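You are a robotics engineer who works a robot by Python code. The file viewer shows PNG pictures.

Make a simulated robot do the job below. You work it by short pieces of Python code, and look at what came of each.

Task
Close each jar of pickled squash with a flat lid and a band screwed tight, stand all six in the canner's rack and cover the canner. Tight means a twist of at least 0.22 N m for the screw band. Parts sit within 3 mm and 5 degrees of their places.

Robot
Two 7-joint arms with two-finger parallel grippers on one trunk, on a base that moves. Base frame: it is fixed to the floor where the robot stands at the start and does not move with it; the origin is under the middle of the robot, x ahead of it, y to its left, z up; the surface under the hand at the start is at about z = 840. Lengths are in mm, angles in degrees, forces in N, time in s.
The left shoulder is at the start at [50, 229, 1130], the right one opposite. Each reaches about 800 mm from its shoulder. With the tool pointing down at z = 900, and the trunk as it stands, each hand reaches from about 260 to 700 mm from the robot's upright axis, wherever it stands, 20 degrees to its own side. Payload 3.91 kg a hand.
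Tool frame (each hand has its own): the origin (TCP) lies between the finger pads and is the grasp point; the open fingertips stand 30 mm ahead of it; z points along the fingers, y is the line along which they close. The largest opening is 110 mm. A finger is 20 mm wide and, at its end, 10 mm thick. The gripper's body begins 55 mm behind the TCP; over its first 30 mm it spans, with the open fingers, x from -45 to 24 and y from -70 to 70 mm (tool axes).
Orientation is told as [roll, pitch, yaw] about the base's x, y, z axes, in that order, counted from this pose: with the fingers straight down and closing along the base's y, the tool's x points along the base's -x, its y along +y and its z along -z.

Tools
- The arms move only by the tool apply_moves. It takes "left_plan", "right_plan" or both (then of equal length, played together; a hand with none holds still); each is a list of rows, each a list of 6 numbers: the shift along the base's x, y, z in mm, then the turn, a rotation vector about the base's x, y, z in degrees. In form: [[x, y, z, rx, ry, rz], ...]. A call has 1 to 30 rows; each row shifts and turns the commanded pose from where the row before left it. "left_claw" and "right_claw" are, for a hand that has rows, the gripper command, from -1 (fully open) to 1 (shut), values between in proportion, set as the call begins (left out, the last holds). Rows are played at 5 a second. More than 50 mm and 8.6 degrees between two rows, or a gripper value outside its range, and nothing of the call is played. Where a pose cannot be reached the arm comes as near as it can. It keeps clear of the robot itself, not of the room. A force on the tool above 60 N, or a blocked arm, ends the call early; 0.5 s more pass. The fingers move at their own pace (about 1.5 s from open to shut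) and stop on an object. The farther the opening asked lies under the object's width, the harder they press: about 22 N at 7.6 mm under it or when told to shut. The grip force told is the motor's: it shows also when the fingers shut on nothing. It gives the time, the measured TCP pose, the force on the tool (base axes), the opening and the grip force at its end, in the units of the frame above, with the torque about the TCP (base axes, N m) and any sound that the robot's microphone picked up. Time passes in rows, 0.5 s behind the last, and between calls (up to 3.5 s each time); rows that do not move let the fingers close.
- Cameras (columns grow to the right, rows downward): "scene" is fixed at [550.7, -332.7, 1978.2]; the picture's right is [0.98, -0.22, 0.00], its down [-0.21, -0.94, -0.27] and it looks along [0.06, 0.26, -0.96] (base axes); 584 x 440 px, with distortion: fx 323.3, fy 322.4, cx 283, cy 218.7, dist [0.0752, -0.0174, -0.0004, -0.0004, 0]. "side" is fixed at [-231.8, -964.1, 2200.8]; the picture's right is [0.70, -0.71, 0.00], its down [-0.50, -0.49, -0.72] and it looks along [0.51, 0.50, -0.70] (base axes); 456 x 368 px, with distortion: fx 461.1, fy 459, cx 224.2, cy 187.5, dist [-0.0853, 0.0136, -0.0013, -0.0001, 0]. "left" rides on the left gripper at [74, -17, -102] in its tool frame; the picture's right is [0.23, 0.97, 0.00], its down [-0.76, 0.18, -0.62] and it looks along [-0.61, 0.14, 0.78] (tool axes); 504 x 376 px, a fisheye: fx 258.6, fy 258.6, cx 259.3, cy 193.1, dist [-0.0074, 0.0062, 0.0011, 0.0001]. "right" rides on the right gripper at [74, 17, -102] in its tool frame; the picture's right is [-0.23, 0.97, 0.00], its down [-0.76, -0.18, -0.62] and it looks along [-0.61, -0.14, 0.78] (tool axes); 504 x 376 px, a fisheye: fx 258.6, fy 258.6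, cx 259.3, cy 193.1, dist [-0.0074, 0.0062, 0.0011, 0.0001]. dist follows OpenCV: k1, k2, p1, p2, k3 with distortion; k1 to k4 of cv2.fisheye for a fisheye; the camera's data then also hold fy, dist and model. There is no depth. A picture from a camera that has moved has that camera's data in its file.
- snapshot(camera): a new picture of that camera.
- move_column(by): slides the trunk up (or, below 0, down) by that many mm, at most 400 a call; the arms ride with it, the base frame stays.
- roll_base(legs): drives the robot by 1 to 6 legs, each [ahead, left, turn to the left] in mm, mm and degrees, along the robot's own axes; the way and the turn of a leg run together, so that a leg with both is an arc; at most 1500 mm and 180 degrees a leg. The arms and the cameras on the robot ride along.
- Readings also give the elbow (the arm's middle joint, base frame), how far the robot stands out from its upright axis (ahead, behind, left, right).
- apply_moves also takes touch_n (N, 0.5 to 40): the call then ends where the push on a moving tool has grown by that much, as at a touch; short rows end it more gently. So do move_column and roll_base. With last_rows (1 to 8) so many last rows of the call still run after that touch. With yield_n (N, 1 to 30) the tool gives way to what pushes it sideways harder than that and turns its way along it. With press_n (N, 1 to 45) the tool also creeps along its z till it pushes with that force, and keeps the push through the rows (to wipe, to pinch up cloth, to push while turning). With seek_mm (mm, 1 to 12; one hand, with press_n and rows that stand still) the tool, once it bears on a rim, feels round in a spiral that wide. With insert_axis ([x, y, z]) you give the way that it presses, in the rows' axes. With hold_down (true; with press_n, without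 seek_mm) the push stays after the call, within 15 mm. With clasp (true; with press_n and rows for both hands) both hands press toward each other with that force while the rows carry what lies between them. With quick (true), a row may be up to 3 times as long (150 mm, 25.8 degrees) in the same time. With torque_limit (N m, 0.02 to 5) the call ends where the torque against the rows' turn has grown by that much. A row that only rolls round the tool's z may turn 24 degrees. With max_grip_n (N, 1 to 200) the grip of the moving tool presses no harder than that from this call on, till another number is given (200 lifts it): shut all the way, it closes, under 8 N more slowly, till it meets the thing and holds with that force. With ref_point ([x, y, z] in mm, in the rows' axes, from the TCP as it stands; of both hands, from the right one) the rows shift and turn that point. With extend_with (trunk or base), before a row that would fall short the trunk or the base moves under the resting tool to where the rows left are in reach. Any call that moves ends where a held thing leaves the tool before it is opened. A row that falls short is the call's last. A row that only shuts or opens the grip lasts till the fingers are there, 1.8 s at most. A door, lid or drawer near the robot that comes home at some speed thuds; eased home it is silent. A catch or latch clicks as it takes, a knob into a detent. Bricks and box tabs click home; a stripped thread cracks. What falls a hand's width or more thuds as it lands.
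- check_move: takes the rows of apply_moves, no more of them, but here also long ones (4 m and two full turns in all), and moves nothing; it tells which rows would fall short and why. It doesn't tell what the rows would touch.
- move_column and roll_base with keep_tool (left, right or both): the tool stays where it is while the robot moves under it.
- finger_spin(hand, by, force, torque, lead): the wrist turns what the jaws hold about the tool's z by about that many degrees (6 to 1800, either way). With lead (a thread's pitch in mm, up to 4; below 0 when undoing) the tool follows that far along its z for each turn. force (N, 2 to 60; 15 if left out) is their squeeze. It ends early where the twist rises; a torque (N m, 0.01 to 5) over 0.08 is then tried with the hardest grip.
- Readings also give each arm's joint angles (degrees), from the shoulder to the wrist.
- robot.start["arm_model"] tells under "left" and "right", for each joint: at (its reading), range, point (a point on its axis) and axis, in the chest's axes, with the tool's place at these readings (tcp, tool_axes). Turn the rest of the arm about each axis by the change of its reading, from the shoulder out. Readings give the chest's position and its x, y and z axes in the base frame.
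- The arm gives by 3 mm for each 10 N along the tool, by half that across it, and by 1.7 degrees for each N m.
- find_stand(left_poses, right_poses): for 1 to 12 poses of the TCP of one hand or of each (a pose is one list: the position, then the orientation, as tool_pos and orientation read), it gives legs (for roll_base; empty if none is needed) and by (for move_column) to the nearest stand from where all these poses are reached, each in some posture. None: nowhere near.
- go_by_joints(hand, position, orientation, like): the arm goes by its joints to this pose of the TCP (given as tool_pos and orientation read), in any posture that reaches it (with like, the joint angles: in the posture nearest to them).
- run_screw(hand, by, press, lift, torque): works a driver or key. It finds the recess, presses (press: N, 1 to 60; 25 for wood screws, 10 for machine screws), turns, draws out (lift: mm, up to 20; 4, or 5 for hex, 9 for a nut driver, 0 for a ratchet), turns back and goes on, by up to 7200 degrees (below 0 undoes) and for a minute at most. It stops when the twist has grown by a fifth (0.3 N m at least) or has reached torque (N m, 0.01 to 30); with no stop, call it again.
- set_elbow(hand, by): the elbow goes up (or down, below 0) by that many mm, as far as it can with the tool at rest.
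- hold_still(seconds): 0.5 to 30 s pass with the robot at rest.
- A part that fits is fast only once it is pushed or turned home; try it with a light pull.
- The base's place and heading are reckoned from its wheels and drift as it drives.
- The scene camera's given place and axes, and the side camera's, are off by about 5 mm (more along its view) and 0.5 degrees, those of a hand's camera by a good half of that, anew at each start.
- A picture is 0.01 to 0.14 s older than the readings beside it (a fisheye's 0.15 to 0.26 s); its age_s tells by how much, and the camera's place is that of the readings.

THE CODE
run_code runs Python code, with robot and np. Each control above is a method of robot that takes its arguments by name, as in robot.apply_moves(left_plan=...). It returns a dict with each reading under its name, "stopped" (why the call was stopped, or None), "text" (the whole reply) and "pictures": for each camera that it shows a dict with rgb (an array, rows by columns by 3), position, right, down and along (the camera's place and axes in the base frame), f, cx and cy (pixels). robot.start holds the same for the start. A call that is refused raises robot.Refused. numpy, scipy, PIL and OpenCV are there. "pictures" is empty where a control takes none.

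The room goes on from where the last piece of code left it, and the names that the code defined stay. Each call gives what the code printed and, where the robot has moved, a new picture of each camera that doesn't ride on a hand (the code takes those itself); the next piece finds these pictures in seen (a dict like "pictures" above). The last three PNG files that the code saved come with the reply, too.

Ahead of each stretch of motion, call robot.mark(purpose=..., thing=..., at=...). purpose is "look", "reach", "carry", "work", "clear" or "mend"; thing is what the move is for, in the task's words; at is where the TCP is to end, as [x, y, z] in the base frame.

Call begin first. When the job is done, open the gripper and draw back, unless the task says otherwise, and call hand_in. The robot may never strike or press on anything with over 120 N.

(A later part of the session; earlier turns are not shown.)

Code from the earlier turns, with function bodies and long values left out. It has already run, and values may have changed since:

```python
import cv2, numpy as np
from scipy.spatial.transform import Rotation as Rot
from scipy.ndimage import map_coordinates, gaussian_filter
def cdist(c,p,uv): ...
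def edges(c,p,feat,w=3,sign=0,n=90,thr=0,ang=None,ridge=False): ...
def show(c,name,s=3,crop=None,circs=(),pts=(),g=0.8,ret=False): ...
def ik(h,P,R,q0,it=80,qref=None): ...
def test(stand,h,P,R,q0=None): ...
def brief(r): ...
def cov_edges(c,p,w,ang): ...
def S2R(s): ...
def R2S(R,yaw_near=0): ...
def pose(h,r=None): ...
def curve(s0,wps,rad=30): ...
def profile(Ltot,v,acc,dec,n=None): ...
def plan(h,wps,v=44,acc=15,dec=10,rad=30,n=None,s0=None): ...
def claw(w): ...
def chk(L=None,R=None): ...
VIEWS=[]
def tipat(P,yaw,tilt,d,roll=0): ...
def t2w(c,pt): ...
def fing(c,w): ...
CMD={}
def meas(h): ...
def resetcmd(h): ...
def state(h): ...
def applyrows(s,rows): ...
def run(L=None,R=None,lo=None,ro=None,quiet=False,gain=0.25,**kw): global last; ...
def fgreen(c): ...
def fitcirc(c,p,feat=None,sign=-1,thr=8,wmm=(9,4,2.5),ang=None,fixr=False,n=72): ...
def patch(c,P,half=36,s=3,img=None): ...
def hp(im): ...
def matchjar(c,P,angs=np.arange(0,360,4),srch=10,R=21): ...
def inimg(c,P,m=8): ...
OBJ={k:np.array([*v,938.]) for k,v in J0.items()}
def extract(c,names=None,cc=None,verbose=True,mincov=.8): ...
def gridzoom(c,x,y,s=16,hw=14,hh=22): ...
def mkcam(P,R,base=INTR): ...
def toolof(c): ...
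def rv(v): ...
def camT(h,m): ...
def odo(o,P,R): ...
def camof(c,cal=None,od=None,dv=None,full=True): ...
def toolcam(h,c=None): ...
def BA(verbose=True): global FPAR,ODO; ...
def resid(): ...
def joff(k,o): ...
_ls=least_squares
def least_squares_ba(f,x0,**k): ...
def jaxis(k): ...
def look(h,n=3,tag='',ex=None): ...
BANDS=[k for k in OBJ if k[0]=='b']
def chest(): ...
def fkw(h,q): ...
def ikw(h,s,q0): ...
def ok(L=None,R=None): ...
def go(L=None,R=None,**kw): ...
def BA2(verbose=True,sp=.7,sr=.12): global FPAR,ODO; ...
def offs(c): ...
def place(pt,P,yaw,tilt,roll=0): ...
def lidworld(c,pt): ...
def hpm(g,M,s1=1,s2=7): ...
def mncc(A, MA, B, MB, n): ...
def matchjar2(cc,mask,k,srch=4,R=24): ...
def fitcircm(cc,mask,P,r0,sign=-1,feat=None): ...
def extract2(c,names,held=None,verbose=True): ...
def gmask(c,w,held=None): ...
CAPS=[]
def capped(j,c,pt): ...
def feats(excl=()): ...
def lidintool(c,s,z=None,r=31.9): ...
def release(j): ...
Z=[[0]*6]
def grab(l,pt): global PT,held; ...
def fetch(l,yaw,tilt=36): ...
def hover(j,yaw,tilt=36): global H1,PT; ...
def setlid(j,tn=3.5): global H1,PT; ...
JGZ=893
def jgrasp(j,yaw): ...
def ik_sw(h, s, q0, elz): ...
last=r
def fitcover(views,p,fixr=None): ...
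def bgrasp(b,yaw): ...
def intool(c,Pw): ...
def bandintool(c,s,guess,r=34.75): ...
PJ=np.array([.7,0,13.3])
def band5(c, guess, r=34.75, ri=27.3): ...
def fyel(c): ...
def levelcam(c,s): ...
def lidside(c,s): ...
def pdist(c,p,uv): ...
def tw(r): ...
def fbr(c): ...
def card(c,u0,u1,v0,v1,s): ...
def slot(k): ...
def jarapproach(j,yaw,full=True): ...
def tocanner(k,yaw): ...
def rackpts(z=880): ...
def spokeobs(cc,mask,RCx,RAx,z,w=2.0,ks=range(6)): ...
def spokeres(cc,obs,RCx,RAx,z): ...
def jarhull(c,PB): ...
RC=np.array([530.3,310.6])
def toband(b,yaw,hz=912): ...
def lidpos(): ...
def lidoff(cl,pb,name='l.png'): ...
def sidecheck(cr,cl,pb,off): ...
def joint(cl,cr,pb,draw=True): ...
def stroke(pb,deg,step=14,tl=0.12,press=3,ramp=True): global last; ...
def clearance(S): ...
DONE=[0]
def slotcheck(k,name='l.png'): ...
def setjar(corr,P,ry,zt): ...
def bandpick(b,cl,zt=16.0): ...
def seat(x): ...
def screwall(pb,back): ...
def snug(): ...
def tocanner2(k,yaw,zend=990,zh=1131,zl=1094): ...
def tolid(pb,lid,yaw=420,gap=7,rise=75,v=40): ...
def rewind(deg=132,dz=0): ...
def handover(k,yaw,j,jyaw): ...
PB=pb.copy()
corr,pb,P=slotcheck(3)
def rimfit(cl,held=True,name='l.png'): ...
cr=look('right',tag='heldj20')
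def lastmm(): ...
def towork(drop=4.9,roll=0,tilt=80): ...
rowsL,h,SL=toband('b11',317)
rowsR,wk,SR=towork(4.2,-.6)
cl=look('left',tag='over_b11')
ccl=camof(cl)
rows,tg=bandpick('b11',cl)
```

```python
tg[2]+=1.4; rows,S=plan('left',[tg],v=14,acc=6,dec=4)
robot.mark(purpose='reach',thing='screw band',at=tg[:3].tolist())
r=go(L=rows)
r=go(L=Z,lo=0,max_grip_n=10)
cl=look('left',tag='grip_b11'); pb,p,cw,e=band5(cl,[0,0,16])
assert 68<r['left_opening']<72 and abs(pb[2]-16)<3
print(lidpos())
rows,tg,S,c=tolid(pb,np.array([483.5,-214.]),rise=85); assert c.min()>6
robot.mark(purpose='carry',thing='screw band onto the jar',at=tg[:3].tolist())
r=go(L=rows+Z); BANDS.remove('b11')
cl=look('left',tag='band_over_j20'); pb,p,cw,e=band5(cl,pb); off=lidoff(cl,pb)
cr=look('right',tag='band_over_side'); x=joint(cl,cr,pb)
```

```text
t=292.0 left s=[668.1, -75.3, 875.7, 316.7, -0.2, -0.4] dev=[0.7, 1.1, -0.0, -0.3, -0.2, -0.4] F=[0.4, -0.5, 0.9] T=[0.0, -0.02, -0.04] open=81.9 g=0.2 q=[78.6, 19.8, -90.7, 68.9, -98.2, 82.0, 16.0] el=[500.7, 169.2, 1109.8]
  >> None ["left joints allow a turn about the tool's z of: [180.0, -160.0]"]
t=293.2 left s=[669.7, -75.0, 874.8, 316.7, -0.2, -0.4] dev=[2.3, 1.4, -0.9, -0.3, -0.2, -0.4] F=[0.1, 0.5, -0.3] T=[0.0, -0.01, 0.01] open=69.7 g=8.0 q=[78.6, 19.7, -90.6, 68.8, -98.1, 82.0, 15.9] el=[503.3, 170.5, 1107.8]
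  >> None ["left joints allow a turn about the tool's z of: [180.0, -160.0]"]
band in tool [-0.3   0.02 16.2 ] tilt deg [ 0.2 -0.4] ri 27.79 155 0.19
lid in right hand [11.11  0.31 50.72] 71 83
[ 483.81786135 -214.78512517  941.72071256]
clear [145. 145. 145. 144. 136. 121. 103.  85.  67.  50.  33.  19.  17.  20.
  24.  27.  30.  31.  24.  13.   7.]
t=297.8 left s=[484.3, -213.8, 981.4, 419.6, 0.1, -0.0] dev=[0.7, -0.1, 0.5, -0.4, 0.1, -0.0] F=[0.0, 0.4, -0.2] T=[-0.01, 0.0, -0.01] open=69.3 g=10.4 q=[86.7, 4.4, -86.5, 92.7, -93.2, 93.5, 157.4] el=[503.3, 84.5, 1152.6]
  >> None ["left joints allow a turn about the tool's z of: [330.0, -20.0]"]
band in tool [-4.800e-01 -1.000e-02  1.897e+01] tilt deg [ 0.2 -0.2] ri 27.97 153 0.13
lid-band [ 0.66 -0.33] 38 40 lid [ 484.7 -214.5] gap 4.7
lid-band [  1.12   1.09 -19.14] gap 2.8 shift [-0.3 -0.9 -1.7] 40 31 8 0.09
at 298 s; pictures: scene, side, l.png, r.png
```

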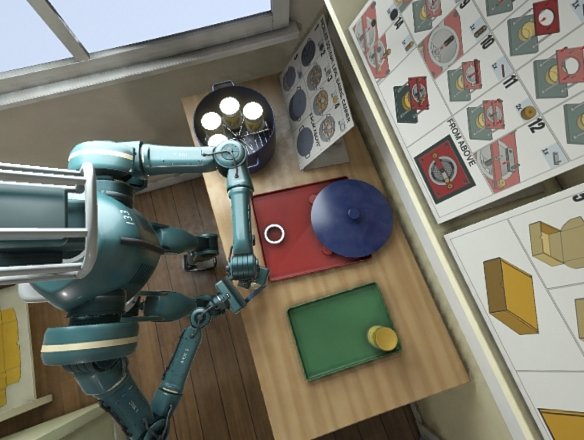

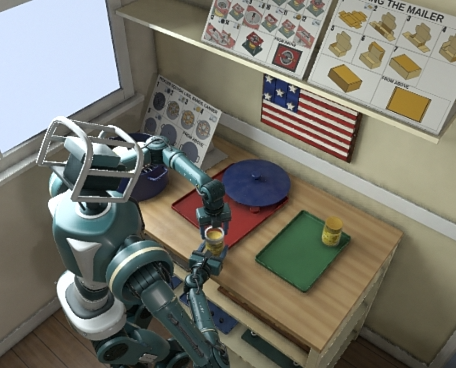

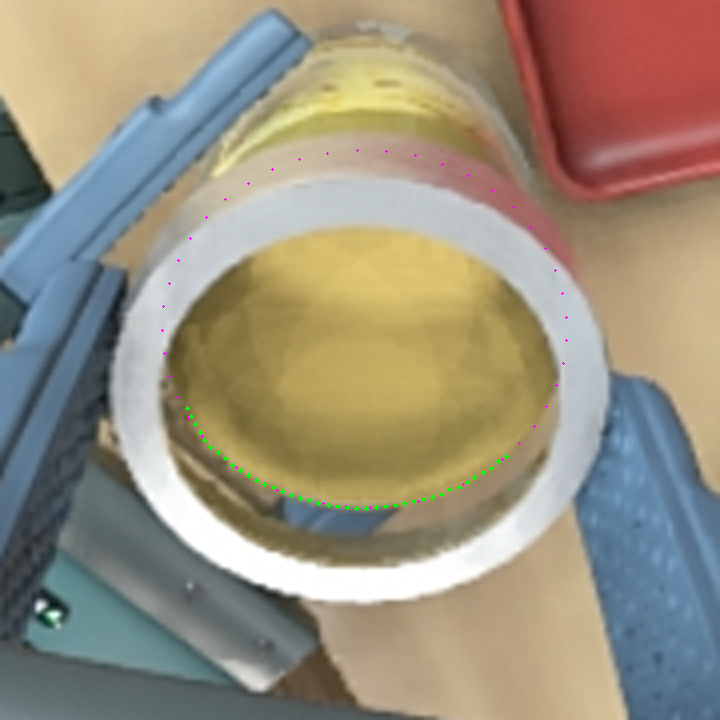

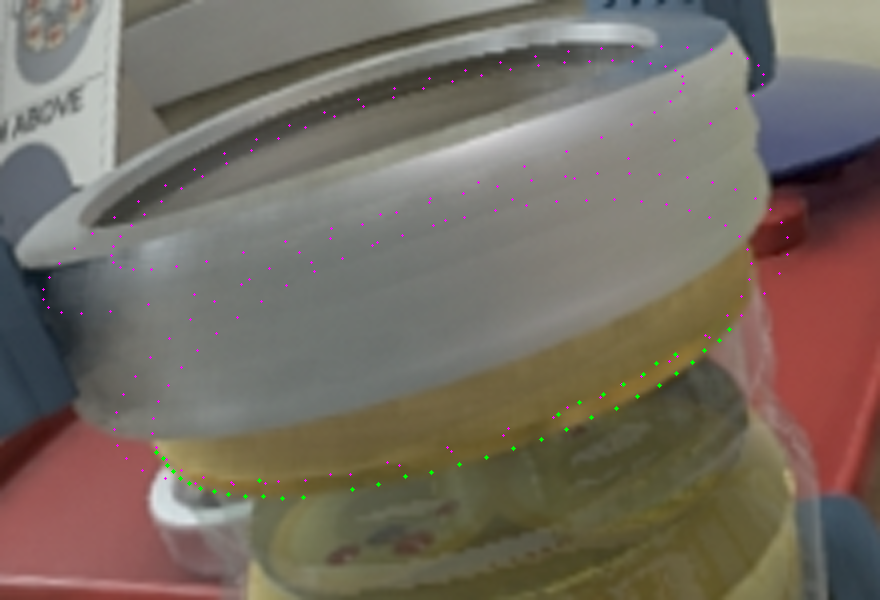

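```python
def joint(cl,cr,pb,draw=True,x0=(0,0,0)):
    ml=meas('left'); mr=meas('right'); cL,RL=levelcam(cl,ml); cR,RRm=levelcam(cr,mr); b=RL@pb; aL=ml[3]-420; aR=mr[3]
    fL=fyel(cL); fR=fyel(cR); D0=ml[:3]-mr[:3]
    x=np.r_[0,0,941.4-ml[2]-b[2]-x0[2],x0]
    q=np.r_[b[:2],941.4-ml[2],31.75]
    for w in (7,4,2):
        e1=edges(cL,q,fL,w,-1,thr=3,ang=aL+np.arange(185,305,3))
        q[:2]=_ls(lambda y:cdist(cL,[*y,q[2],31.75],e1),q[:2],loss='cauchy',f_scale=.3).x
    x[:2]=q[:2]-b[:2]
    for w in (14,8,4,2):
        B=b+D0+x[3:]; Ld=B+x[:3]
        e2=edges(cR,[*Ld[:2],Ld[2]-1.4,31.75],fR,w,-1,thr=3,ang=aR+np.arange(112,240,4))
        e3=edges(cR,[*B[:2],B[2]-16.3,34.75],fR,w,1,thr=3,ang=aR+np.arange(140,230,3))
        def f(x):
            B=b+D0+x[3:]; Ld=B+x[:3]
            return np.r_[cdist(cL,[*(b+x[:3]),31.75],e1),cdist(cR,[*Ld[:2],Ld[2]-1.4,31.75],e2),cdist(cR,[*B[:2],B[2]-16.3,34.75],e3),x[3:]*.25]
        r=_ls(f,x,loss='cauchy',f_scale=.3 if w<10 else 2); x=r.x
    print('lid-band',x[:3].round(2),'gap',round(-x[2]-16.3,1),'shift',x[3:].round(1),len(e1),len(e2),len(e3),np.median(np.abs(r.fun)).round(2))
    B=b+D0+x[3:]; Ld=B+x[:3]
    if draw: show(cR,'r.png',4,crop=(120,0,340,150),circs=[[*B,34.75],[*B,27.7],[*B[:2],B[2]-16.3,34.75],[*Ld,31.75]],pts=np.vstack([e2,e3]))
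    return x[:3]
cl=look('left',tag='band_over_j20b'); cr=look('right',tag='band_over_side'); print(cl.get('age_s'),cr.get('age_s'))
pb,p,cw,e=band5(cl,pb); off=lidoff(cl,pb); x=joint(cl,cr,pb,x0=(0,1,2)); print(meas('right'),meas('left'))
```

```text
0.196 0.218
band in tool [-0.47 -0.02 18.96] tilt deg [ 0.3 -0.1] ri 27.96 154 0.14
lid-band [ 0.73 -0.39] 39 40 lid [ 484.8 -214.6] gap 4.7
lid-band [  0.23  -1.67 -22.83] gap 6.5 shift [-0.2  1.1  2.6] 40 31 30 0.1
[ 474.  -220.   891.    26.4   80.5   -1.6] [ 4.84300000e+02 -2.13800000e+02  9.81400000e+02  4.19600000e+02
  1.00000000e-01 -6.36110936e-15]
at 298 s; pictures: l.png, r.png
```

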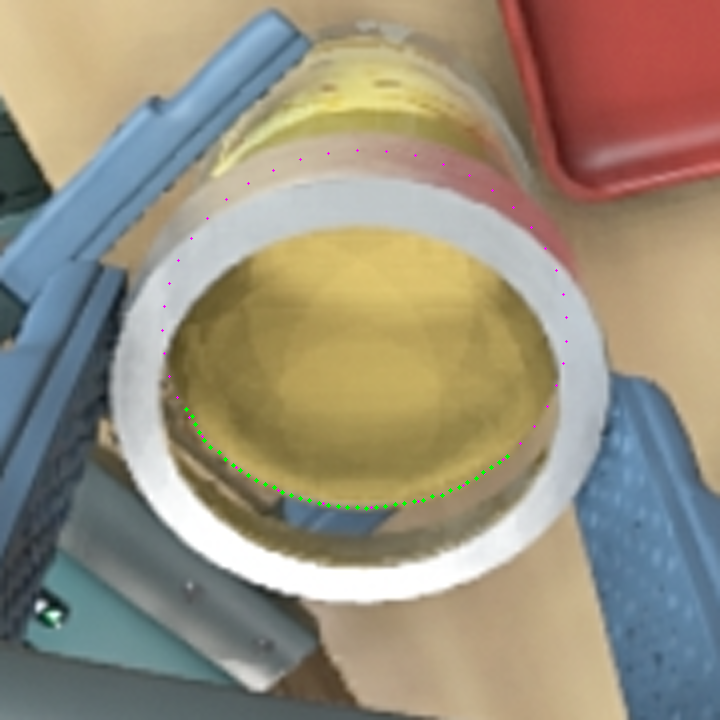

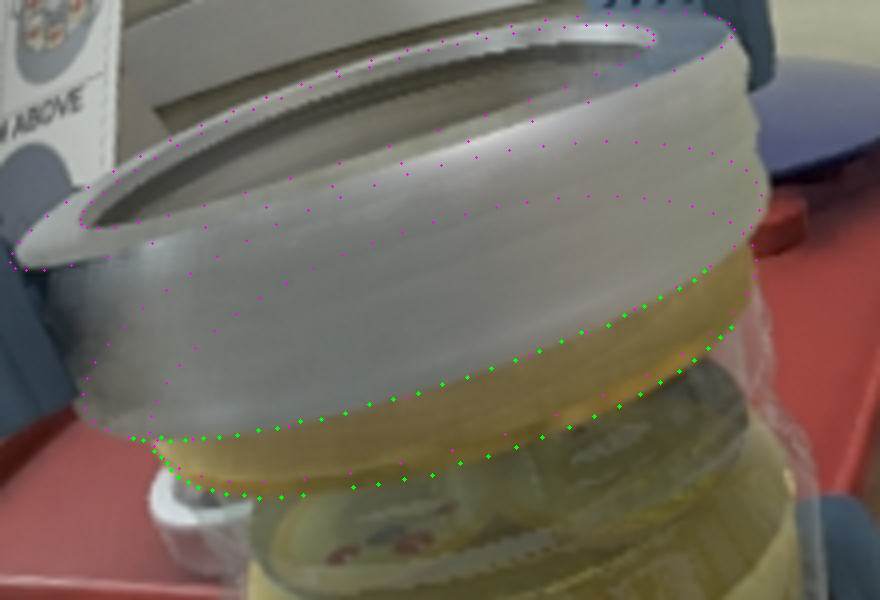

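```python
x[:2]=[.4,-1.9]; e_=seat(x)
cl=look('left',tag='band_on'); pb,p,cw,e=band5(cl,pb); top=meas('left')[2]-pb[2]; print('band top',top); show(cw,'l.png',4,crop=(170,60,350,240))
cr=look('right',tag='band_on_side'); show(camof(cr),'r.png',3,crop=(110,0,390,200))
```

```text
t=299.6 left s=[483.7, -215.0, 967.7, 419.6, 0.1, 0.1] dev=[-0.3, 0.5, 6.5, -0.4, 0.1, 0.1] F=[-0.3, -0.2, -0.6] T=[0.0, 0.04, 0.01] open=69.3 g=10.8 q=[85.5, 4.0, -87.7, 92.1, -94.4, 92.3, 157.1] el=[503.5, 82.6, 1149.2]
  >> stopped in row 6 (left hand): the force on the tool changed by as much as was asked; the commanded pose now lies on the row's line, as far along as the tool got ["left joints allow a turn about the tool's z of: [330.0, -10.0]", "stopped in row 6 (left hand): the force on the tool changed by as much as was asked; the commanded pose now lies on the row's line, as far along as the tool got"]
went down 13.7 expected 15.7 right F [0.6, 0.1, -3.7]
band in tool [-0.4  -0.05 19.06] tilt deg [0.5 0. ] ri 27.9 152 0.16
band top 948.6363649499078
at 300 s; pictures: scene, side, l.png, r.png
```

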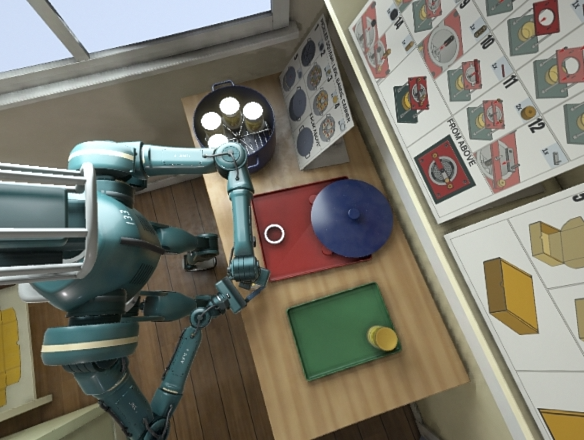

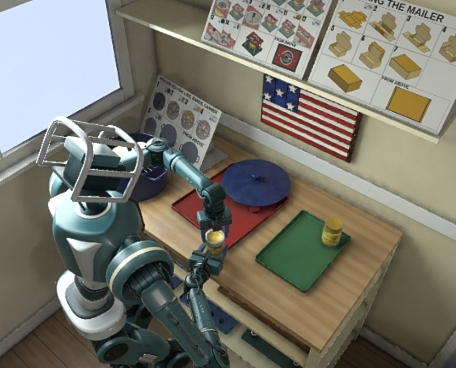

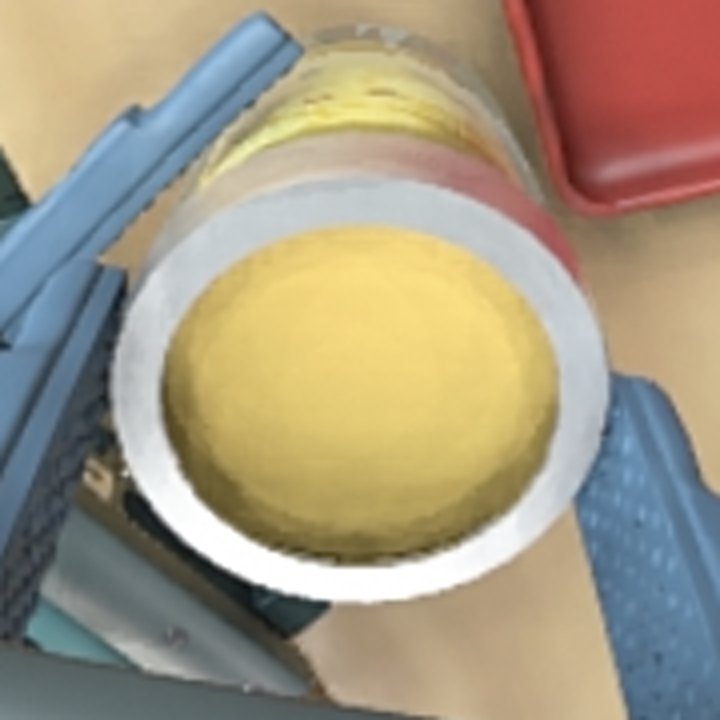

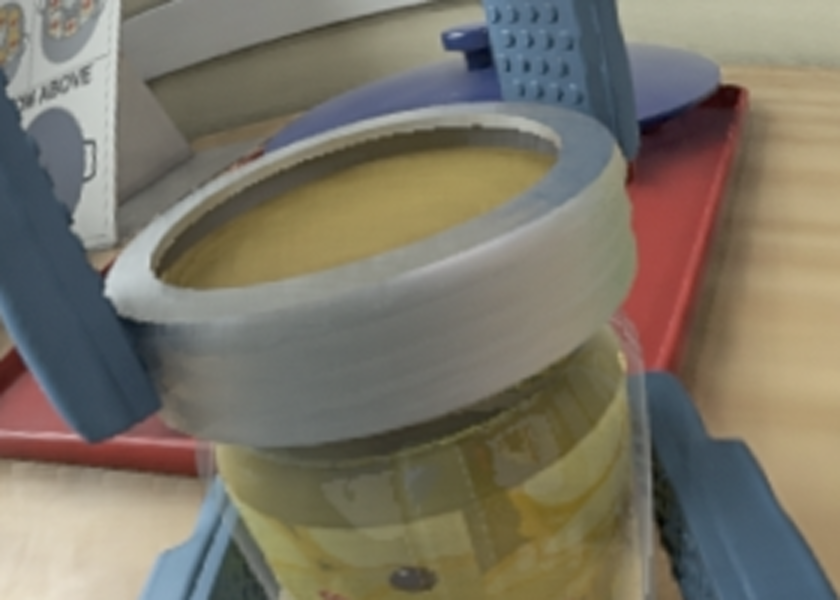

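```python
def rewind(deg=132,dz=0):
    s=state('left'); n=int(np.ceil(deg/22)); robot.mark(purpose='work',thing='screw band',at=(s[:3]+[0,0,dz]).tolist())
    r=run(L=Z*3+[[0,0,0,0,0,deg/n]]*n+([[0,0,dz,0,0,0]] if abs(dz)>1 else []),lo=78,quiet=True,gain=0)
    r=run(L=Z,lo=0,max_grip_n=200,gain=0)
def snug():
    for i in range(4):
        T=(last['left_torque'][2]-last['right_torque'][2])/2
        if T>0.31: break
        d=float(np.clip((.42-T)/.175,1.0,3.5))
        r=run(L=[[0,0,0,0,0,-d*f] for f in(.55,.45)]+Z*2,quiet=True,gain=0); print('step',round(d,2),'left T',r['left_torque'],'right T',r['right_torque'],'yaw',meas('left')[3].round(1),'F',r['left_contact_force'])
def screwall(pb,back):
    tot=stroke(pb,318)
    c=look('left',tag='screwed1'); pb,p,cw,e=band5(c,pb)
    assert not last['stopped'] and meas('left')[2]-pb[2]<946
    rewind(back,min(0,15.3-pb[2]))
    c=look('left',tag='regrip'); pb,p,cw,e=band5(c,[pb[0],pb[1],min(pb[2],15.3)])
    tot+=stroke(pb,80,step=4,tl=0.15,press=None,ramp=False); print('total',tot)
    assert last['stopped'] and 350<tot<380
    snug()
    c=look('left',tag='tight'); pb,p,cw,e=band5(c,pb); show(cw,'l.png',4,crop=(170,60,350,240)); print('band top',meas('left')[2]-pb[2])
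    c=look('right',tag='tight'); show(camof(c),'r.png',3,crop=(110,0,390,300))
    return pb
pb=screwall(pb,132)
```

```text
t=305.0 turned 317.8 s=[482.4, -215.0, 962.0, 101.8, -0.0, -0.1] F=[0.1, 0.1, 3.1] T=[-0.02, 0.06, 0.05] open=69.2 g=21.9 j7=-160.4 | right F=[0.5, -0.7, -5.6] T=[0.01, 0.06, -0.02] | None
band in tool [-0.25  0.   18.76] tilt deg [ 0.  -0.2] ri 28.01 140 0.14
  >> None ["left joints allow a turn about the tool's z of: [140.0, -200.0]"]
t=308.4 left s=[485.4, -215.9, 959.0, 233.7, 0.1, -0.4] dev=[3.0, -0.9, 0.5, -0.1, 0.1, -0.3] F=[0.3, 0.0, 0.4] T=[-0.04, 0.07, -0.04] open=71.4 g=21.2 q=[87.4, 4.0, -91.2, 91.8, -92.3, 88.8, -28.8] el=[501.7, 82.5, 1157.5]
  >> None ["left joints allow a turn about the tool's z of: [140.0, -200.0]"]
band in tool [ 0.54 -0.78 14.19] tilt deg [0.6 1.7] ri 27.87 117 0.18
t=311.4 turned 46.0 s=[484.0, -215.8, 958.5, 187.7, 0.2, -0.4] F=[-1.0, 0.4, 0.2] T=[0.0, 0.02, -0.21] open=71.4 g=22.0 j7=-74.9 | right F=[0.4, -0.6, -3.9] T=[0.06, 0.03, 0.19] | stopped in row 13 (left hand): the torque grew by the amount asked; the commanded pose is now the measured one
total 363.8
  >> None ["left joints allow a turn about the tool's z of: [90.0, -250.0]"]
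step 3.5 left T [0.03, 0.03, 0.31] right T [0.0, 0.13, -0.33] yaw 185.5 F [-1.2, 0.5, 1.2]
band in tool [-0.34  0.06 15.27] tilt deg [ 0.2 -0.5] ri 28.06 154 0.12
band top 943.2289128302447
at 312 s; pictures: scene, side, l.png, r.png
```

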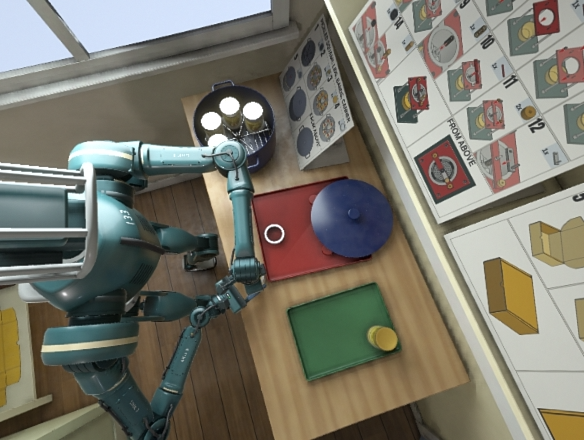

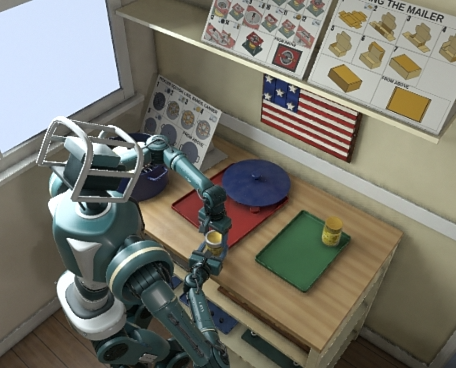

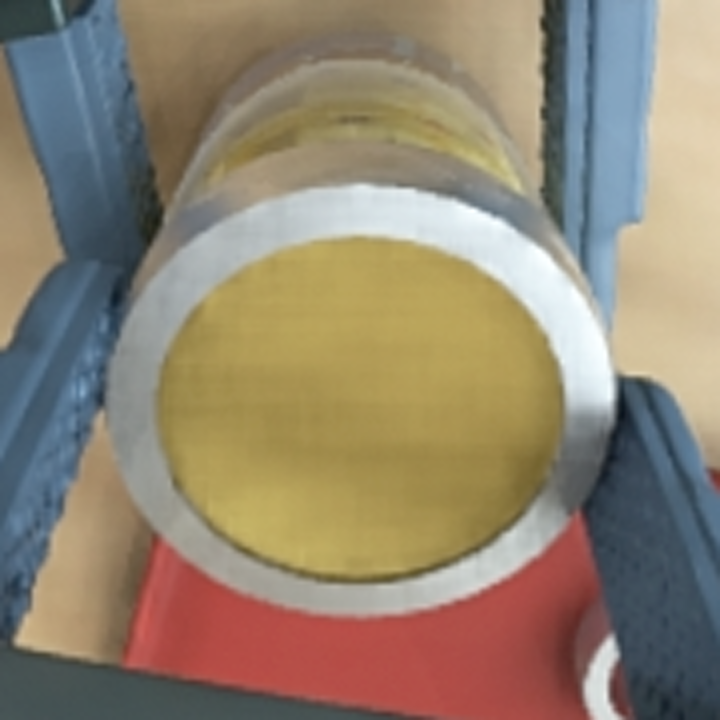

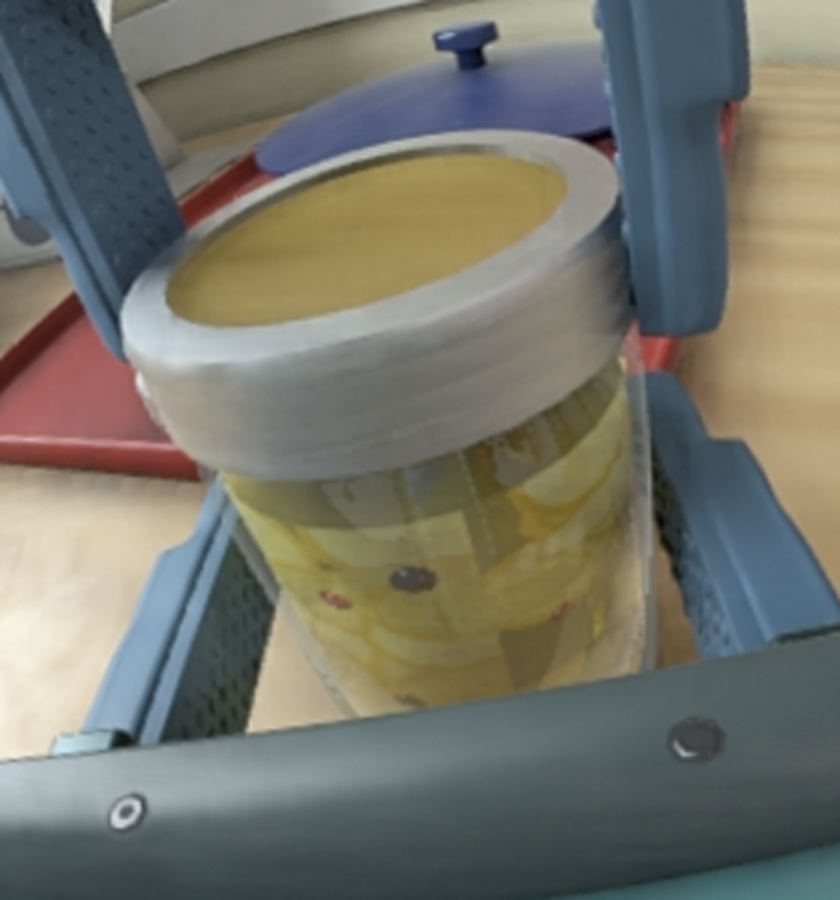

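```python
PB=pb.copy()
rowsL,tg,S,rowsR=handover(4,274.7,'j21',-12); print(len(rowsR)); print(S[-10:].round())
nz=min(8,29-len(rowsR)); print(nz); assert nz>=6
robot.mark(purpose='carry',thing='closed jar into the canner rack (left); reach last jar (right)',at=tg[:3].tolist())
r=go(L=rowsL+Z,R=Z*nz+rowsR+Z)
assert not r['stopped']
corr,pb,P=slotcheck(4)
cr=look('right',tag='atj21'); p,cw,e=lidside(cr,meas('right')); show(cw,'r.png',2,circs=[[*p[:2],p[2],31.75]],pts=e); print(intool(cr,[*jaxis('j21'),JGZ]))
```

```text
>> None ["right joints allow a turn about the tool's z of: [280.0, -120.0]"]
right open 85.7 left F [-0.4, 1.0, -0.3] 71.4
25
clear of rim 10.5 of jars 15.0
22
[[ 527.  154. 1133.  261.    0.    0.]
 [ 532.  190. 1132.  268.    0.    0.]
 [ 537.  222. 1122.  274.    0.    0.]
 [ 537.  224. 1089.  275.    0.    0.]
 [ 537.  224. 1060.  275.    0.    0.]
 [ 537.  224. 1037.  275.    0.    0.]
 [ 537.  224. 1018.  275.    0.    0.]
 [ 537.  224. 1003.  275.    0.    0.]
 [ 537.  224.  994.  275.    0.    0.]
 [ 537.  224.  989.  275.    0.    0.]]
7
t=319.2 left s=[537.4, 222.6, 989.6, 274.5, 0.2, -0.2] dev=[-0.1, -1.2, 0.6, -0.2, 0.2, -0.2] F=[0.0, 0.6, -4.3] T=[-0.03, 0.0, -0.03] open=71.4 g=21.9 q=[89.7, 81.6, -88.4, 117.1, -89.2, 91.2, -40.5] el=[308.8, 420.2, 1172.1]
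t=319.2 right s=[821.5, -476.6, 893.4, -11.3, 80.4, -1.5] dev=[-1.4, 0.1, -1.7, 0.7, 0.4, -1.5] F=[0.0, 0.0, 0.7] T=[0.0, 0.01, 0.01] open=85.7 g=0.0 q=[51.7, 18.2, -48.4, 40.8, -48.3, -16.6, -81.9] el=[350.4, -439.4, 998.7]
  >> None ["left joints allow a turn about the tool's z of: [130.0, -210.0]", "right joints allow a turn about the tool's z of: [360.0, -150.0]"]
band in tool [ 0.14 -0.11 14.04] tilt deg [-0.1 -0.5] ri 27.5 113 0.2
spokes [] [] rack shift [0. 0.] jar [538.1 223.3 904.8] corr [-0.7  0.8]
lid in right hand [ 1.507e+01 -4.000e-02  5.104e+01] 75 82
[ 1.08603876 -0.31304689 12.76597003]
at 319 s; pictures: scene, side, l.png, r.png
```

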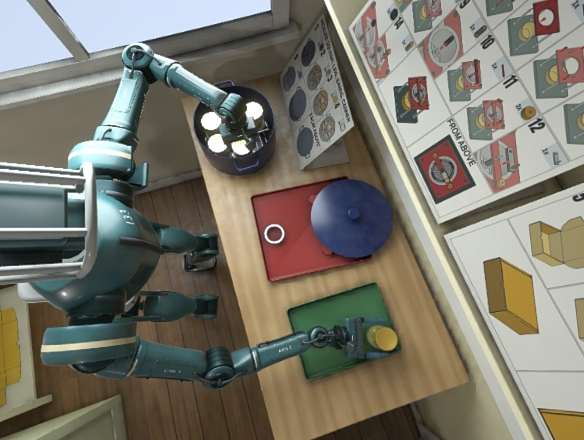

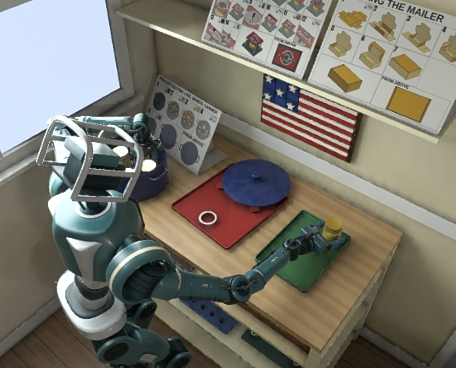

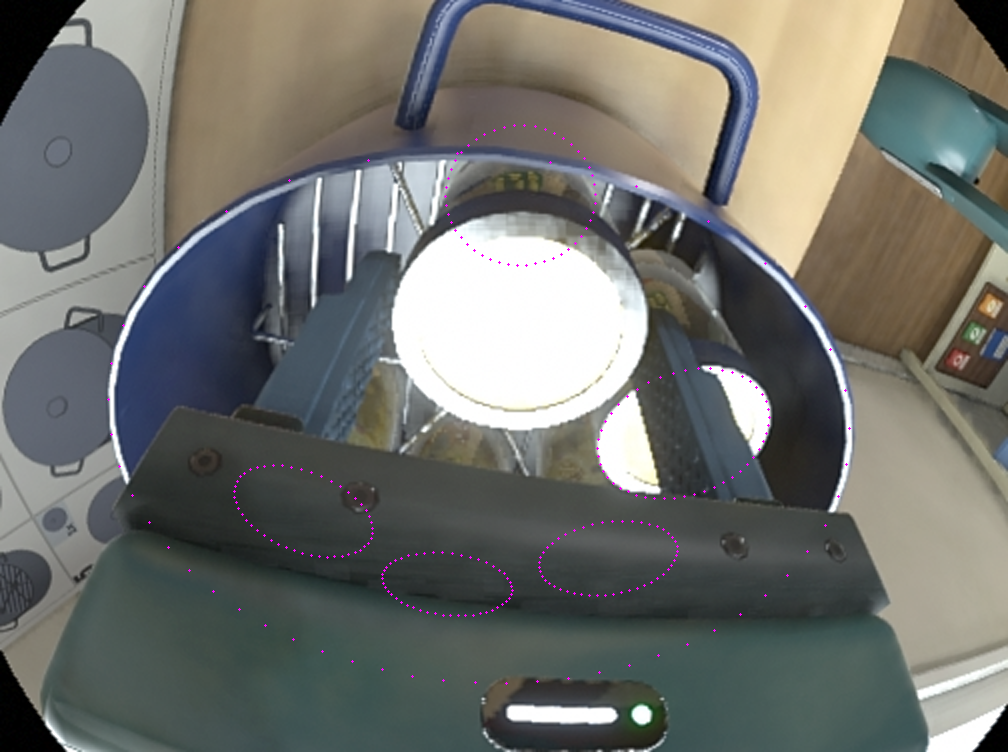

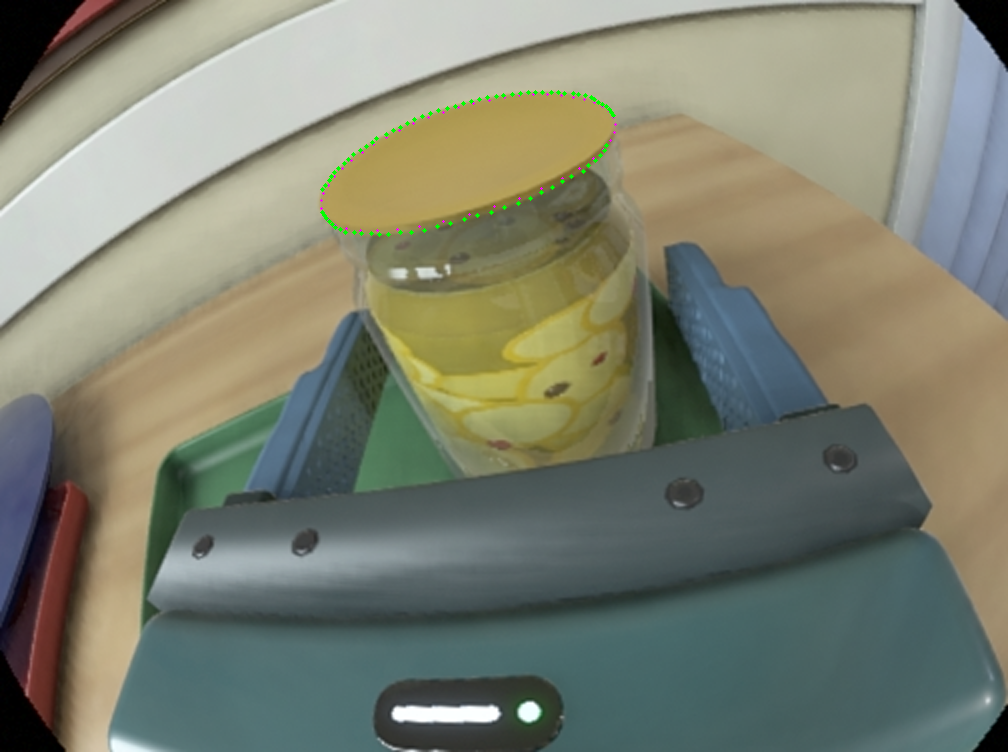

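```python
def setjar(corr,P,rrow,zt):
    dz=zt-P[2]; w=np.array([.3,.33,.22,.1,.05])
    L=[[corr[0]*(i==0),corr[1]*(i==0),dz*w[i],0,0,0] for i in range(5)]
    robot.mark(purpose='carry',thing='closed jar into the canner rack'+(' (left); grip last jar (right)' if rrow else ''),at=[P[0]+corr[0],P[1]+corr[1],zt])
    if rrow is None: return go(L=L)
    return go(L=L,R=[rrow],ro=0,max_grip_n=200)
print(P)
r=setjar(np.array([-.6,.1]),P,[1.8,-.2,1,0,0,0],969.6)
cr=look('right',tag='heldj21'); p,cw,e=lidside(cr,meas('right'))
lastmm()
DONE.append(4); CAPS.remove('c21')
rowsL,h,SL=toband('b01',322); rowsR,wk,SR=towork(4.4,-.6); print(len(rowsL),len(rowsR))
robot.mark(purpose='reach',thing='screw band (left); last jar to the work spot (right)',at=h[:3].tolist())
r=go(L=Z*4+rowsL+Z,R=rowsR,lo=82)
cl=look('left',tag='over_b01'); extract2(cl,BANDS); ccl=camof(cl); print(intool(cl,OBJ['b01']))
show(ccl,'l.png',2,circs=[[*OBJ[b],34.75] for b in BANDS]+[[860.3,-78.4,869,144]])
rows,tg=bandpick('b01',cl); print(tg)
```

```text
[538.18936194 223.63981662 988.81255451]
t=320.5 left s=[537.2, 224.4, 971.2, 274.5, 0.2, -0.2] dev=[0.3, 0.5, 1.4, -0.2, 0.2, -0.2] F=[0.3, -0.2, -3.7] T=[0.01, 0.04, 0.0] open=71.4 g=22.3 q=[87.4, 81.8, -89.6, 117.4, -91.1, 88.3, -40.4] el=[309.8, 424.8, 1167.2]
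t=320.5 right s=[823.4, -476.9, 894.1, -11.2, 80.3, -1.7] dev=[-1.3, 0.0, -2.0, 0.8, 0.3, -1.7] F=[-0.1, -0.6, -0.3] T=[-0.01, -0.03, -0.03] open=68.7 g=21.7 q=[52.3, 17.7, -48.3, 39.7, -49.0, -16.1, -81.4] el=[349.6, -434.6, 998.9]
  >> None ["left joints allow a turn about the tool's z of: [130.0, -210.0]", "right joints allow a turn about the tool's z of: [360.0, -150.0]"]
lid in right hand [16.57 -0.4  48.6 ] 40 60
t=321.6 left s=[537.3, 224.6, 971.1, 274.5, 0.2, -0.3] dev=[0.4, 0.7, 4.3, -0.2, 0.2, -0.3] F=[-0.4, 0.5, -2.8] T=[0.02, 0.03, 0.0] open=71.4 g=22.2 q=[87.3, 81.8, -89.5, 117.2, -91.0, 88.3, -40.5] el=[313.3, 423.2, 1167.8]
  >> stopped in row 3 (left hand): the force on the tool changed by as much as was asked; the commanded pose now lies on the row's line, as far along as the tool got ["left joints allow a turn about the tool's z of: [130.0, -210.0]", "stopped in row 3 (left hand): the force on the tool changed by as much as was asked; the commanded pose now lies on the row's line, as far along as the tool got"]
16 25
t=326.8 left s=[581.9, -77.4, 910.9, 321.7, 0.2, -0.5] dev=[-0.3, -1.6, -1.1, -0.3, 0.2, -0.5] F=[0.5, -0.5, -0.7] T=[-0.02, -0.03, -0.02] open=82.1 g=0.1 q=[82.4, 27.4, -93.4, 94.4, -96.9, 83.3, 38.7] el=[497.4, 211.4, 1138.6]
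t=326.8 right s=[472.4, -220.8, 890.8, 28.4, 80.3, -2.2] dev=[-0.9, 0.3, -0.9, 0.4, 0.3, -1.6] F=[1.3, 0.6, -2.9] T=[0.07, -0.09, -0.05] open=68.7 g=21.8 q=[13.8, 50.3, -65.7, 126.1, -49.4, -32.3, -94.5] el=[144.2, -552.0, 971.6]
  >> None ["left joints allow a turn about the tool's z of: [210.0, -130.0]", "right joints allow a turn about the tool's z of: [300.0, -120.0]"]
over_b01 {'b01': ([0.59, 0.39], 72)}
[-0.40564682 -1.33499472 50.97719758]
band in tool [ 0.1  -1.86 50.78] tilt deg [ 0.3 -0.9] ri 27.71 180 0.17
model [-0.4 -1.3 51. ] shift [  1.    1.1 -34.9] 5
[583.24441611 -74.69548154 877.1132459  322.           0.
   0.        ]
at 327 s; pictures: scene, side, l.png
```

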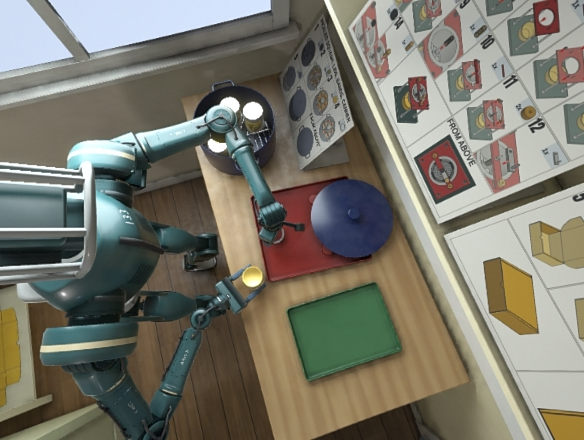

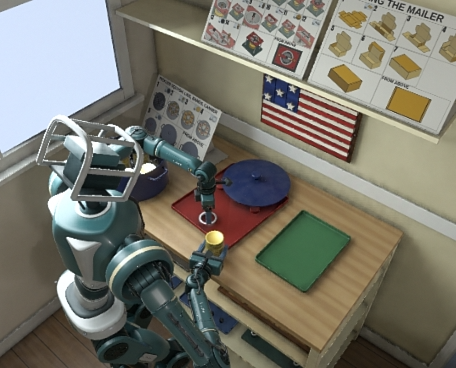

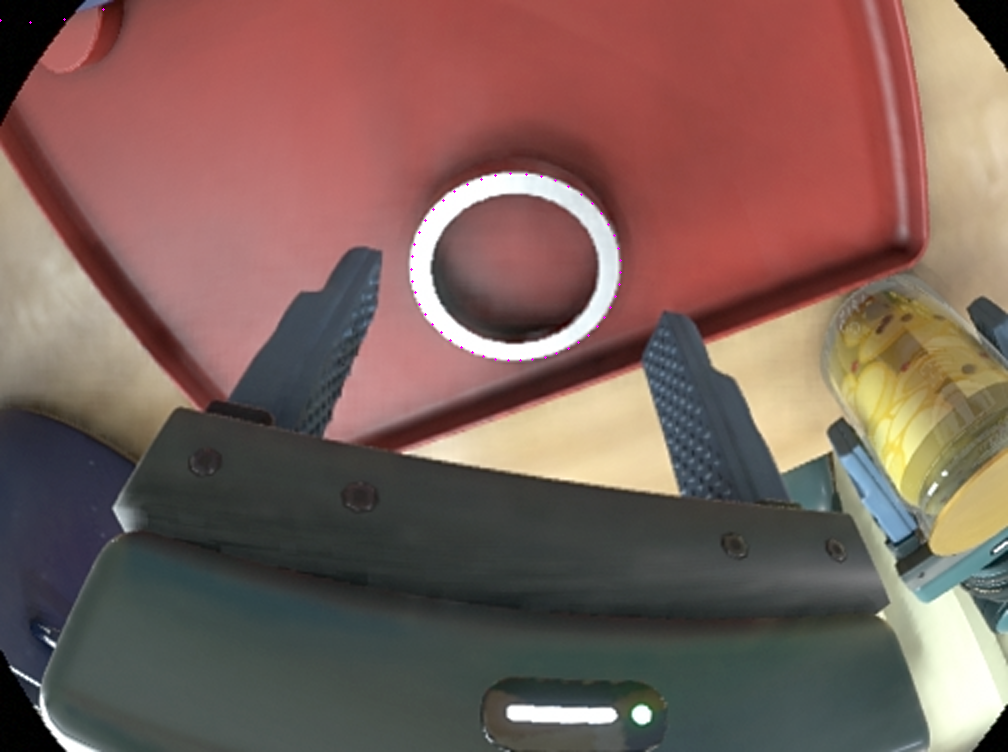

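```python
tg[2]+=1.0; rows,S=plan('left',[tg],v=14,acc=6,dec=4)
s=state('right'); s2=s+[0,0,-.6,0,0,.5]
rr=[np.r_[s2[:3]-s[:3],np.degrees(Rot.from_matrix(S2R(s2)@S2R(s).T).as_rotvec())].round(3).tolist()]
robot.mark(purpose='reach',thing='screw band',at=tg[:3].tolist())
r=go(L=rows,R=rr)
r=go(L=Z,lo=0,max_grip_n=10)
cl=look('left',tag='grip_b01'); pb,p,cw,e=band5(cl,[0,0,16])
assert 68<r['left_opening']<72 and abs(pb[2]-16)<3
lid=lidpos(); print(lid)
rows,tg,S,c=tolid(pb,np.array([485.5,-214.]),rise=100,gap=8); assert c.min()>6
robot.mark(purpose='carry',thing='screw band onto the jar',at=tg[:3].tolist())
r=go(L=rows+Z); BANDS.remove('b01')
cl=look('left',tag='band_over_j21'); pb,p,cw,e=band5(cl,pb); off=lidoff(cl,pb)
cr=look('right',tag='band_over_side'); x=joint(cl,cr,pb,x0=(0,0,1))
```

```text
t=328.0 left s=[584.1, -74.9, 876.0, 321.7, 0.1, -0.5] dev=[0.9, -0.2, -2.1, -0.3, 0.1, -0.5] F=[-0.3, -0.4, -0.5] T=[0.03, 0.04, 0.03] open=82.1 g=0.0 q=[79.2, 27.0, -95.1, 92.3, -99.8, 80.1, 37.8] el=[491.9, 208.6, 1120.9]
t=328.0 right s=[472.5, -221.0, 890.7, 28.8, 80.4, -1.7] dev=[-0.8, 0.1, -0.4, 0.8, 0.4, -1.6] F=[0.0, 1.0, -0.3] T=[0.01, 0.0, 0.02] open=68.7 g=22.5 q=[13.9, 50.6, -65.5, 125.8, -49.8, -31.0, -93.8] el=[143.6, -553.3, 971.6]
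  >> None ["left joints allow a turn about the tool's z of: [210.0, -130.0]", "right joints allow a turn about the tool's z of: [300.0, -120.0]"]
t=329.2 left s=[583.9, -74.9, 875.9, 321.7, 0.1, -0.5] dev=[0.7, -0.2, -2.2, -0.3, 0.1, -0.5] F=[-1.2, -0.4, 0.1] T=[0.0, 0.01, 0.01] open=71.0 g=8.2 q=[79.1, 27.0, -95.1, 92.4, -99.8, 80.1, 37.8] el=[491.9, 208.6, 1120.9]
  >> None ["left joints allow a turn about the tool's z of: [210.0, -130.0]"]
band in tool [ 0.53  0.05 16.18] tilt deg [ 0.4 -0.8] ri 27.8 157 0.19
lid in right hand [11.21 -0.12 50.56] 74 82
[ 482.3848725  -215.70510523  941.26161407]
clear [85. 85. 85. 85. 83. 73. 60. 47. 34. 24. 19. 21. 23. 26. 28. 30. 32. 32.
 25. 14.  8.]
t=333.8 left s=[485.5, -214.2, 981.8, 419.9, 0.1, -0.4] dev=[0.3, 0.2, -0.1, -0.1, 0.1, -0.4] F=[-0.2, -0.5, -0.7] T=[-0.02, 0.0, 0.01] open=71.0 g=8.5 q=[89.5, 4.4, -89.8, 92.6, -90.9, 90.3, 157.6] el=[507.3, 85.7, 1168.6]
  >> None ["left joints allow a turn about the tool's z of: [330.0, -10.0]"]
band in tool [4.800e-01 1.000e-02 1.632e+01] tilt deg [ 0.3 -0.5] ri 27.93 155 0.15
lid-band [-2.08 -1.43] 40 40 lid [ 483.8 -215.3] gap 7.8
lid-band [ -2.41  -2.14 -25.07] gap 8.8 shift [-1.   0.2  1.5] 40 32 30 0.14
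at 334 s; pictures: scene, side, l.png, r.png
```

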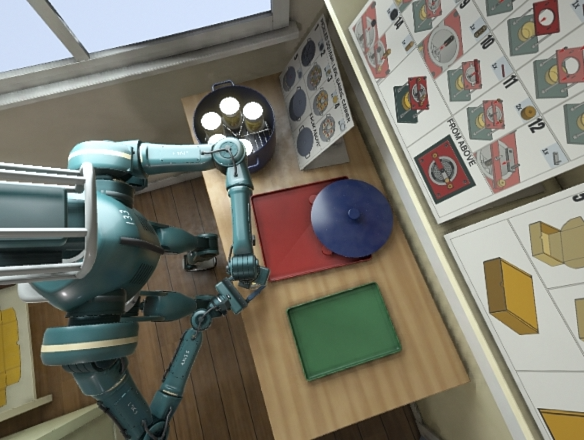

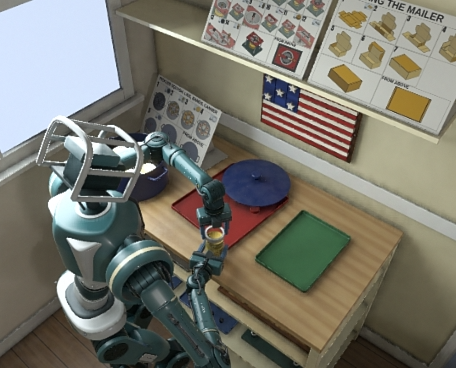

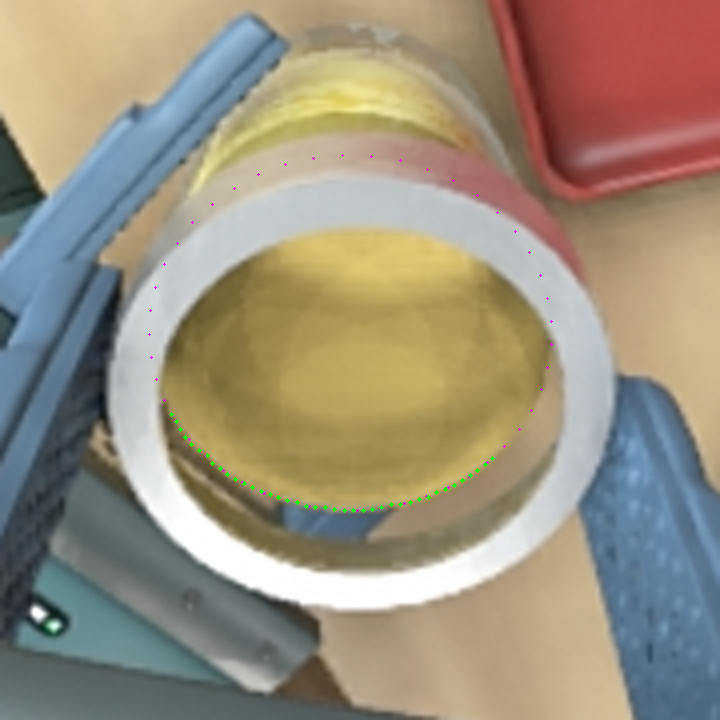

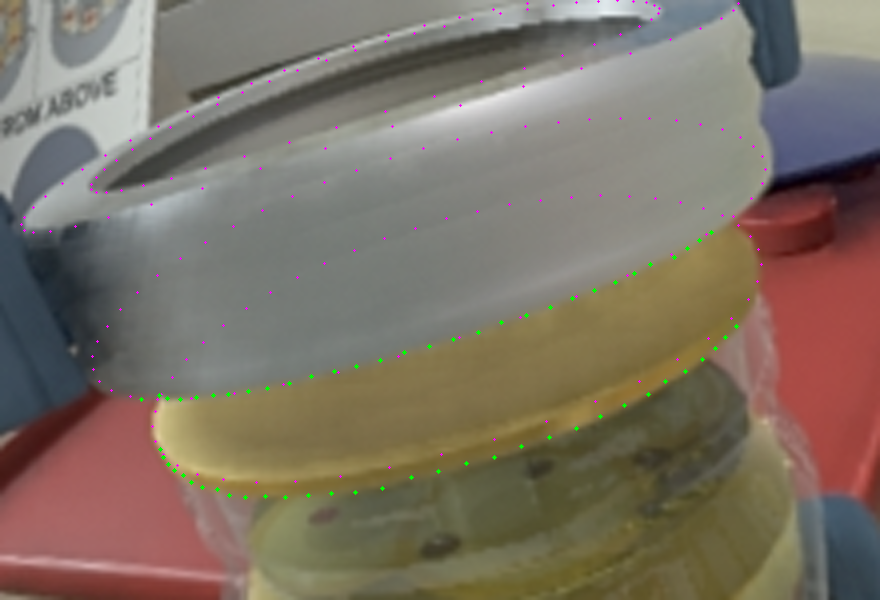

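```python
e_=seat(x)
cl=look('left',tag='band_on'); pb,p,cw,e=band5(cl,pb); top=meas('left')[2]-pb[2]; print('band top',top)
assert abs(e_)<2.2 and abs(top-948.5)<1.8 and np.abs(np.degrees(p[3:])).max()<1.5
pb=screwall(pb,162)
```

```text
t=335.4 left s=[483.2, -216.1, 965.4, 419.8, 0.3, -0.3] dev=[0.3, 0.4, 5.5, -0.2, 0.3, -0.3] F=[0.1, 0.0, -0.3] T=[0.02, 0.03, -0.01] open=70.7 g=11.1 q=[88.1, 3.9, -91.1, 92.4, -92.3, 88.9, 157.8] el=[504.4, 81.7, 1162.5]
  >> stopped in row 6 (left hand): the force on the tool changed by as much as was asked; the commanded pose now lies on the row's line, as far along as the tool got ["left joints allow a turn about the tool's z of: [330.0, -10.0]", "stopped in row 6 (left hand): the force on the tool changed by as much as was asked; the commanded pose now lies on the row's line, as far along as the tool got"]
went down 16.4 expected 18.0 right F [0.2, -0.9, -3.9]
band in tool [ 0.32 -0.03 16.3 ] tilt deg [ 0.6 -0.4] ri 27.9 153 0.15
band top 949.1045002237224
t=340.9 turned 318.0 s=[482.7, -216.5, 960.9, 101.8, 0.1, -0.4] F=[0.0, -0.4, 1.5] T=[-0.06, 0.06, -0.03] open=70.4 g=21.7 j7=-160.1 | right F=[0.2, 1.1, -4.6] T=[0.03, 0.04, 0.01] | None
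band in tool [ 0.5   0.   15.98] tilt deg [-0.  -0.6] ri 27.96 138 0.14
  >> None ["left joints allow a turn about the tool's z of: [170.0, -170.0]"]
t=344.7 left s=[483.7, -218.0, 961.6, 264.0, 0.1, -0.6] dev=[1.0, -1.5, 0.7, 0.2, 0.0, -0.2] F=[-1.2, -0.2, -1.4] T=[-0.01, -0.11, 0.03] open=71.3 g=21.8 q=[87.9, 4.0, -91.7, 91.7, -91.6, 88.1, 1.2] el=[504.3, 81.3, 1164.9]
  >> None ["left joints allow a turn about the tool's z of: [170.0, -170.0]"]
band in tool [-0.64 -0.04 15.04] tilt deg [-0.3 -0.5] ri 27.51 104 0.22
t=347.8 turned 46.3 s=[485.1, -216.5, 960.0, 217.7, 0.4, -0.3] F=[0.3, -0.2, 0.4] T=[-0.04, 0.04, -0.23] open=71.3 g=21.7 j7=-44.7 | right F=[0.0, -0.1, -4.0] T=[-0.03, -0.03, 0.19] | stopped in row 13 (left hand): the torque grew by the amount asked; the commanded pose is now the measured one
total 364.29999999999995
  >> None ["left joints allow a turn about the tool's z of: [120.0, -220.0]"]
step 3.5 left T [0.02, -0.01, 0.37] right T [-0.06, -0.01, -0.32] yaw 215.5 F [0.8, -0.4, 0.4]
band in tool [-0.83  0.16 15.52] tilt deg [-0.6 -0.9] ri 27.84 125 0.2
band top 944.7835206729033
at 349 s; pictures: scene, side, l.png, r.png
```

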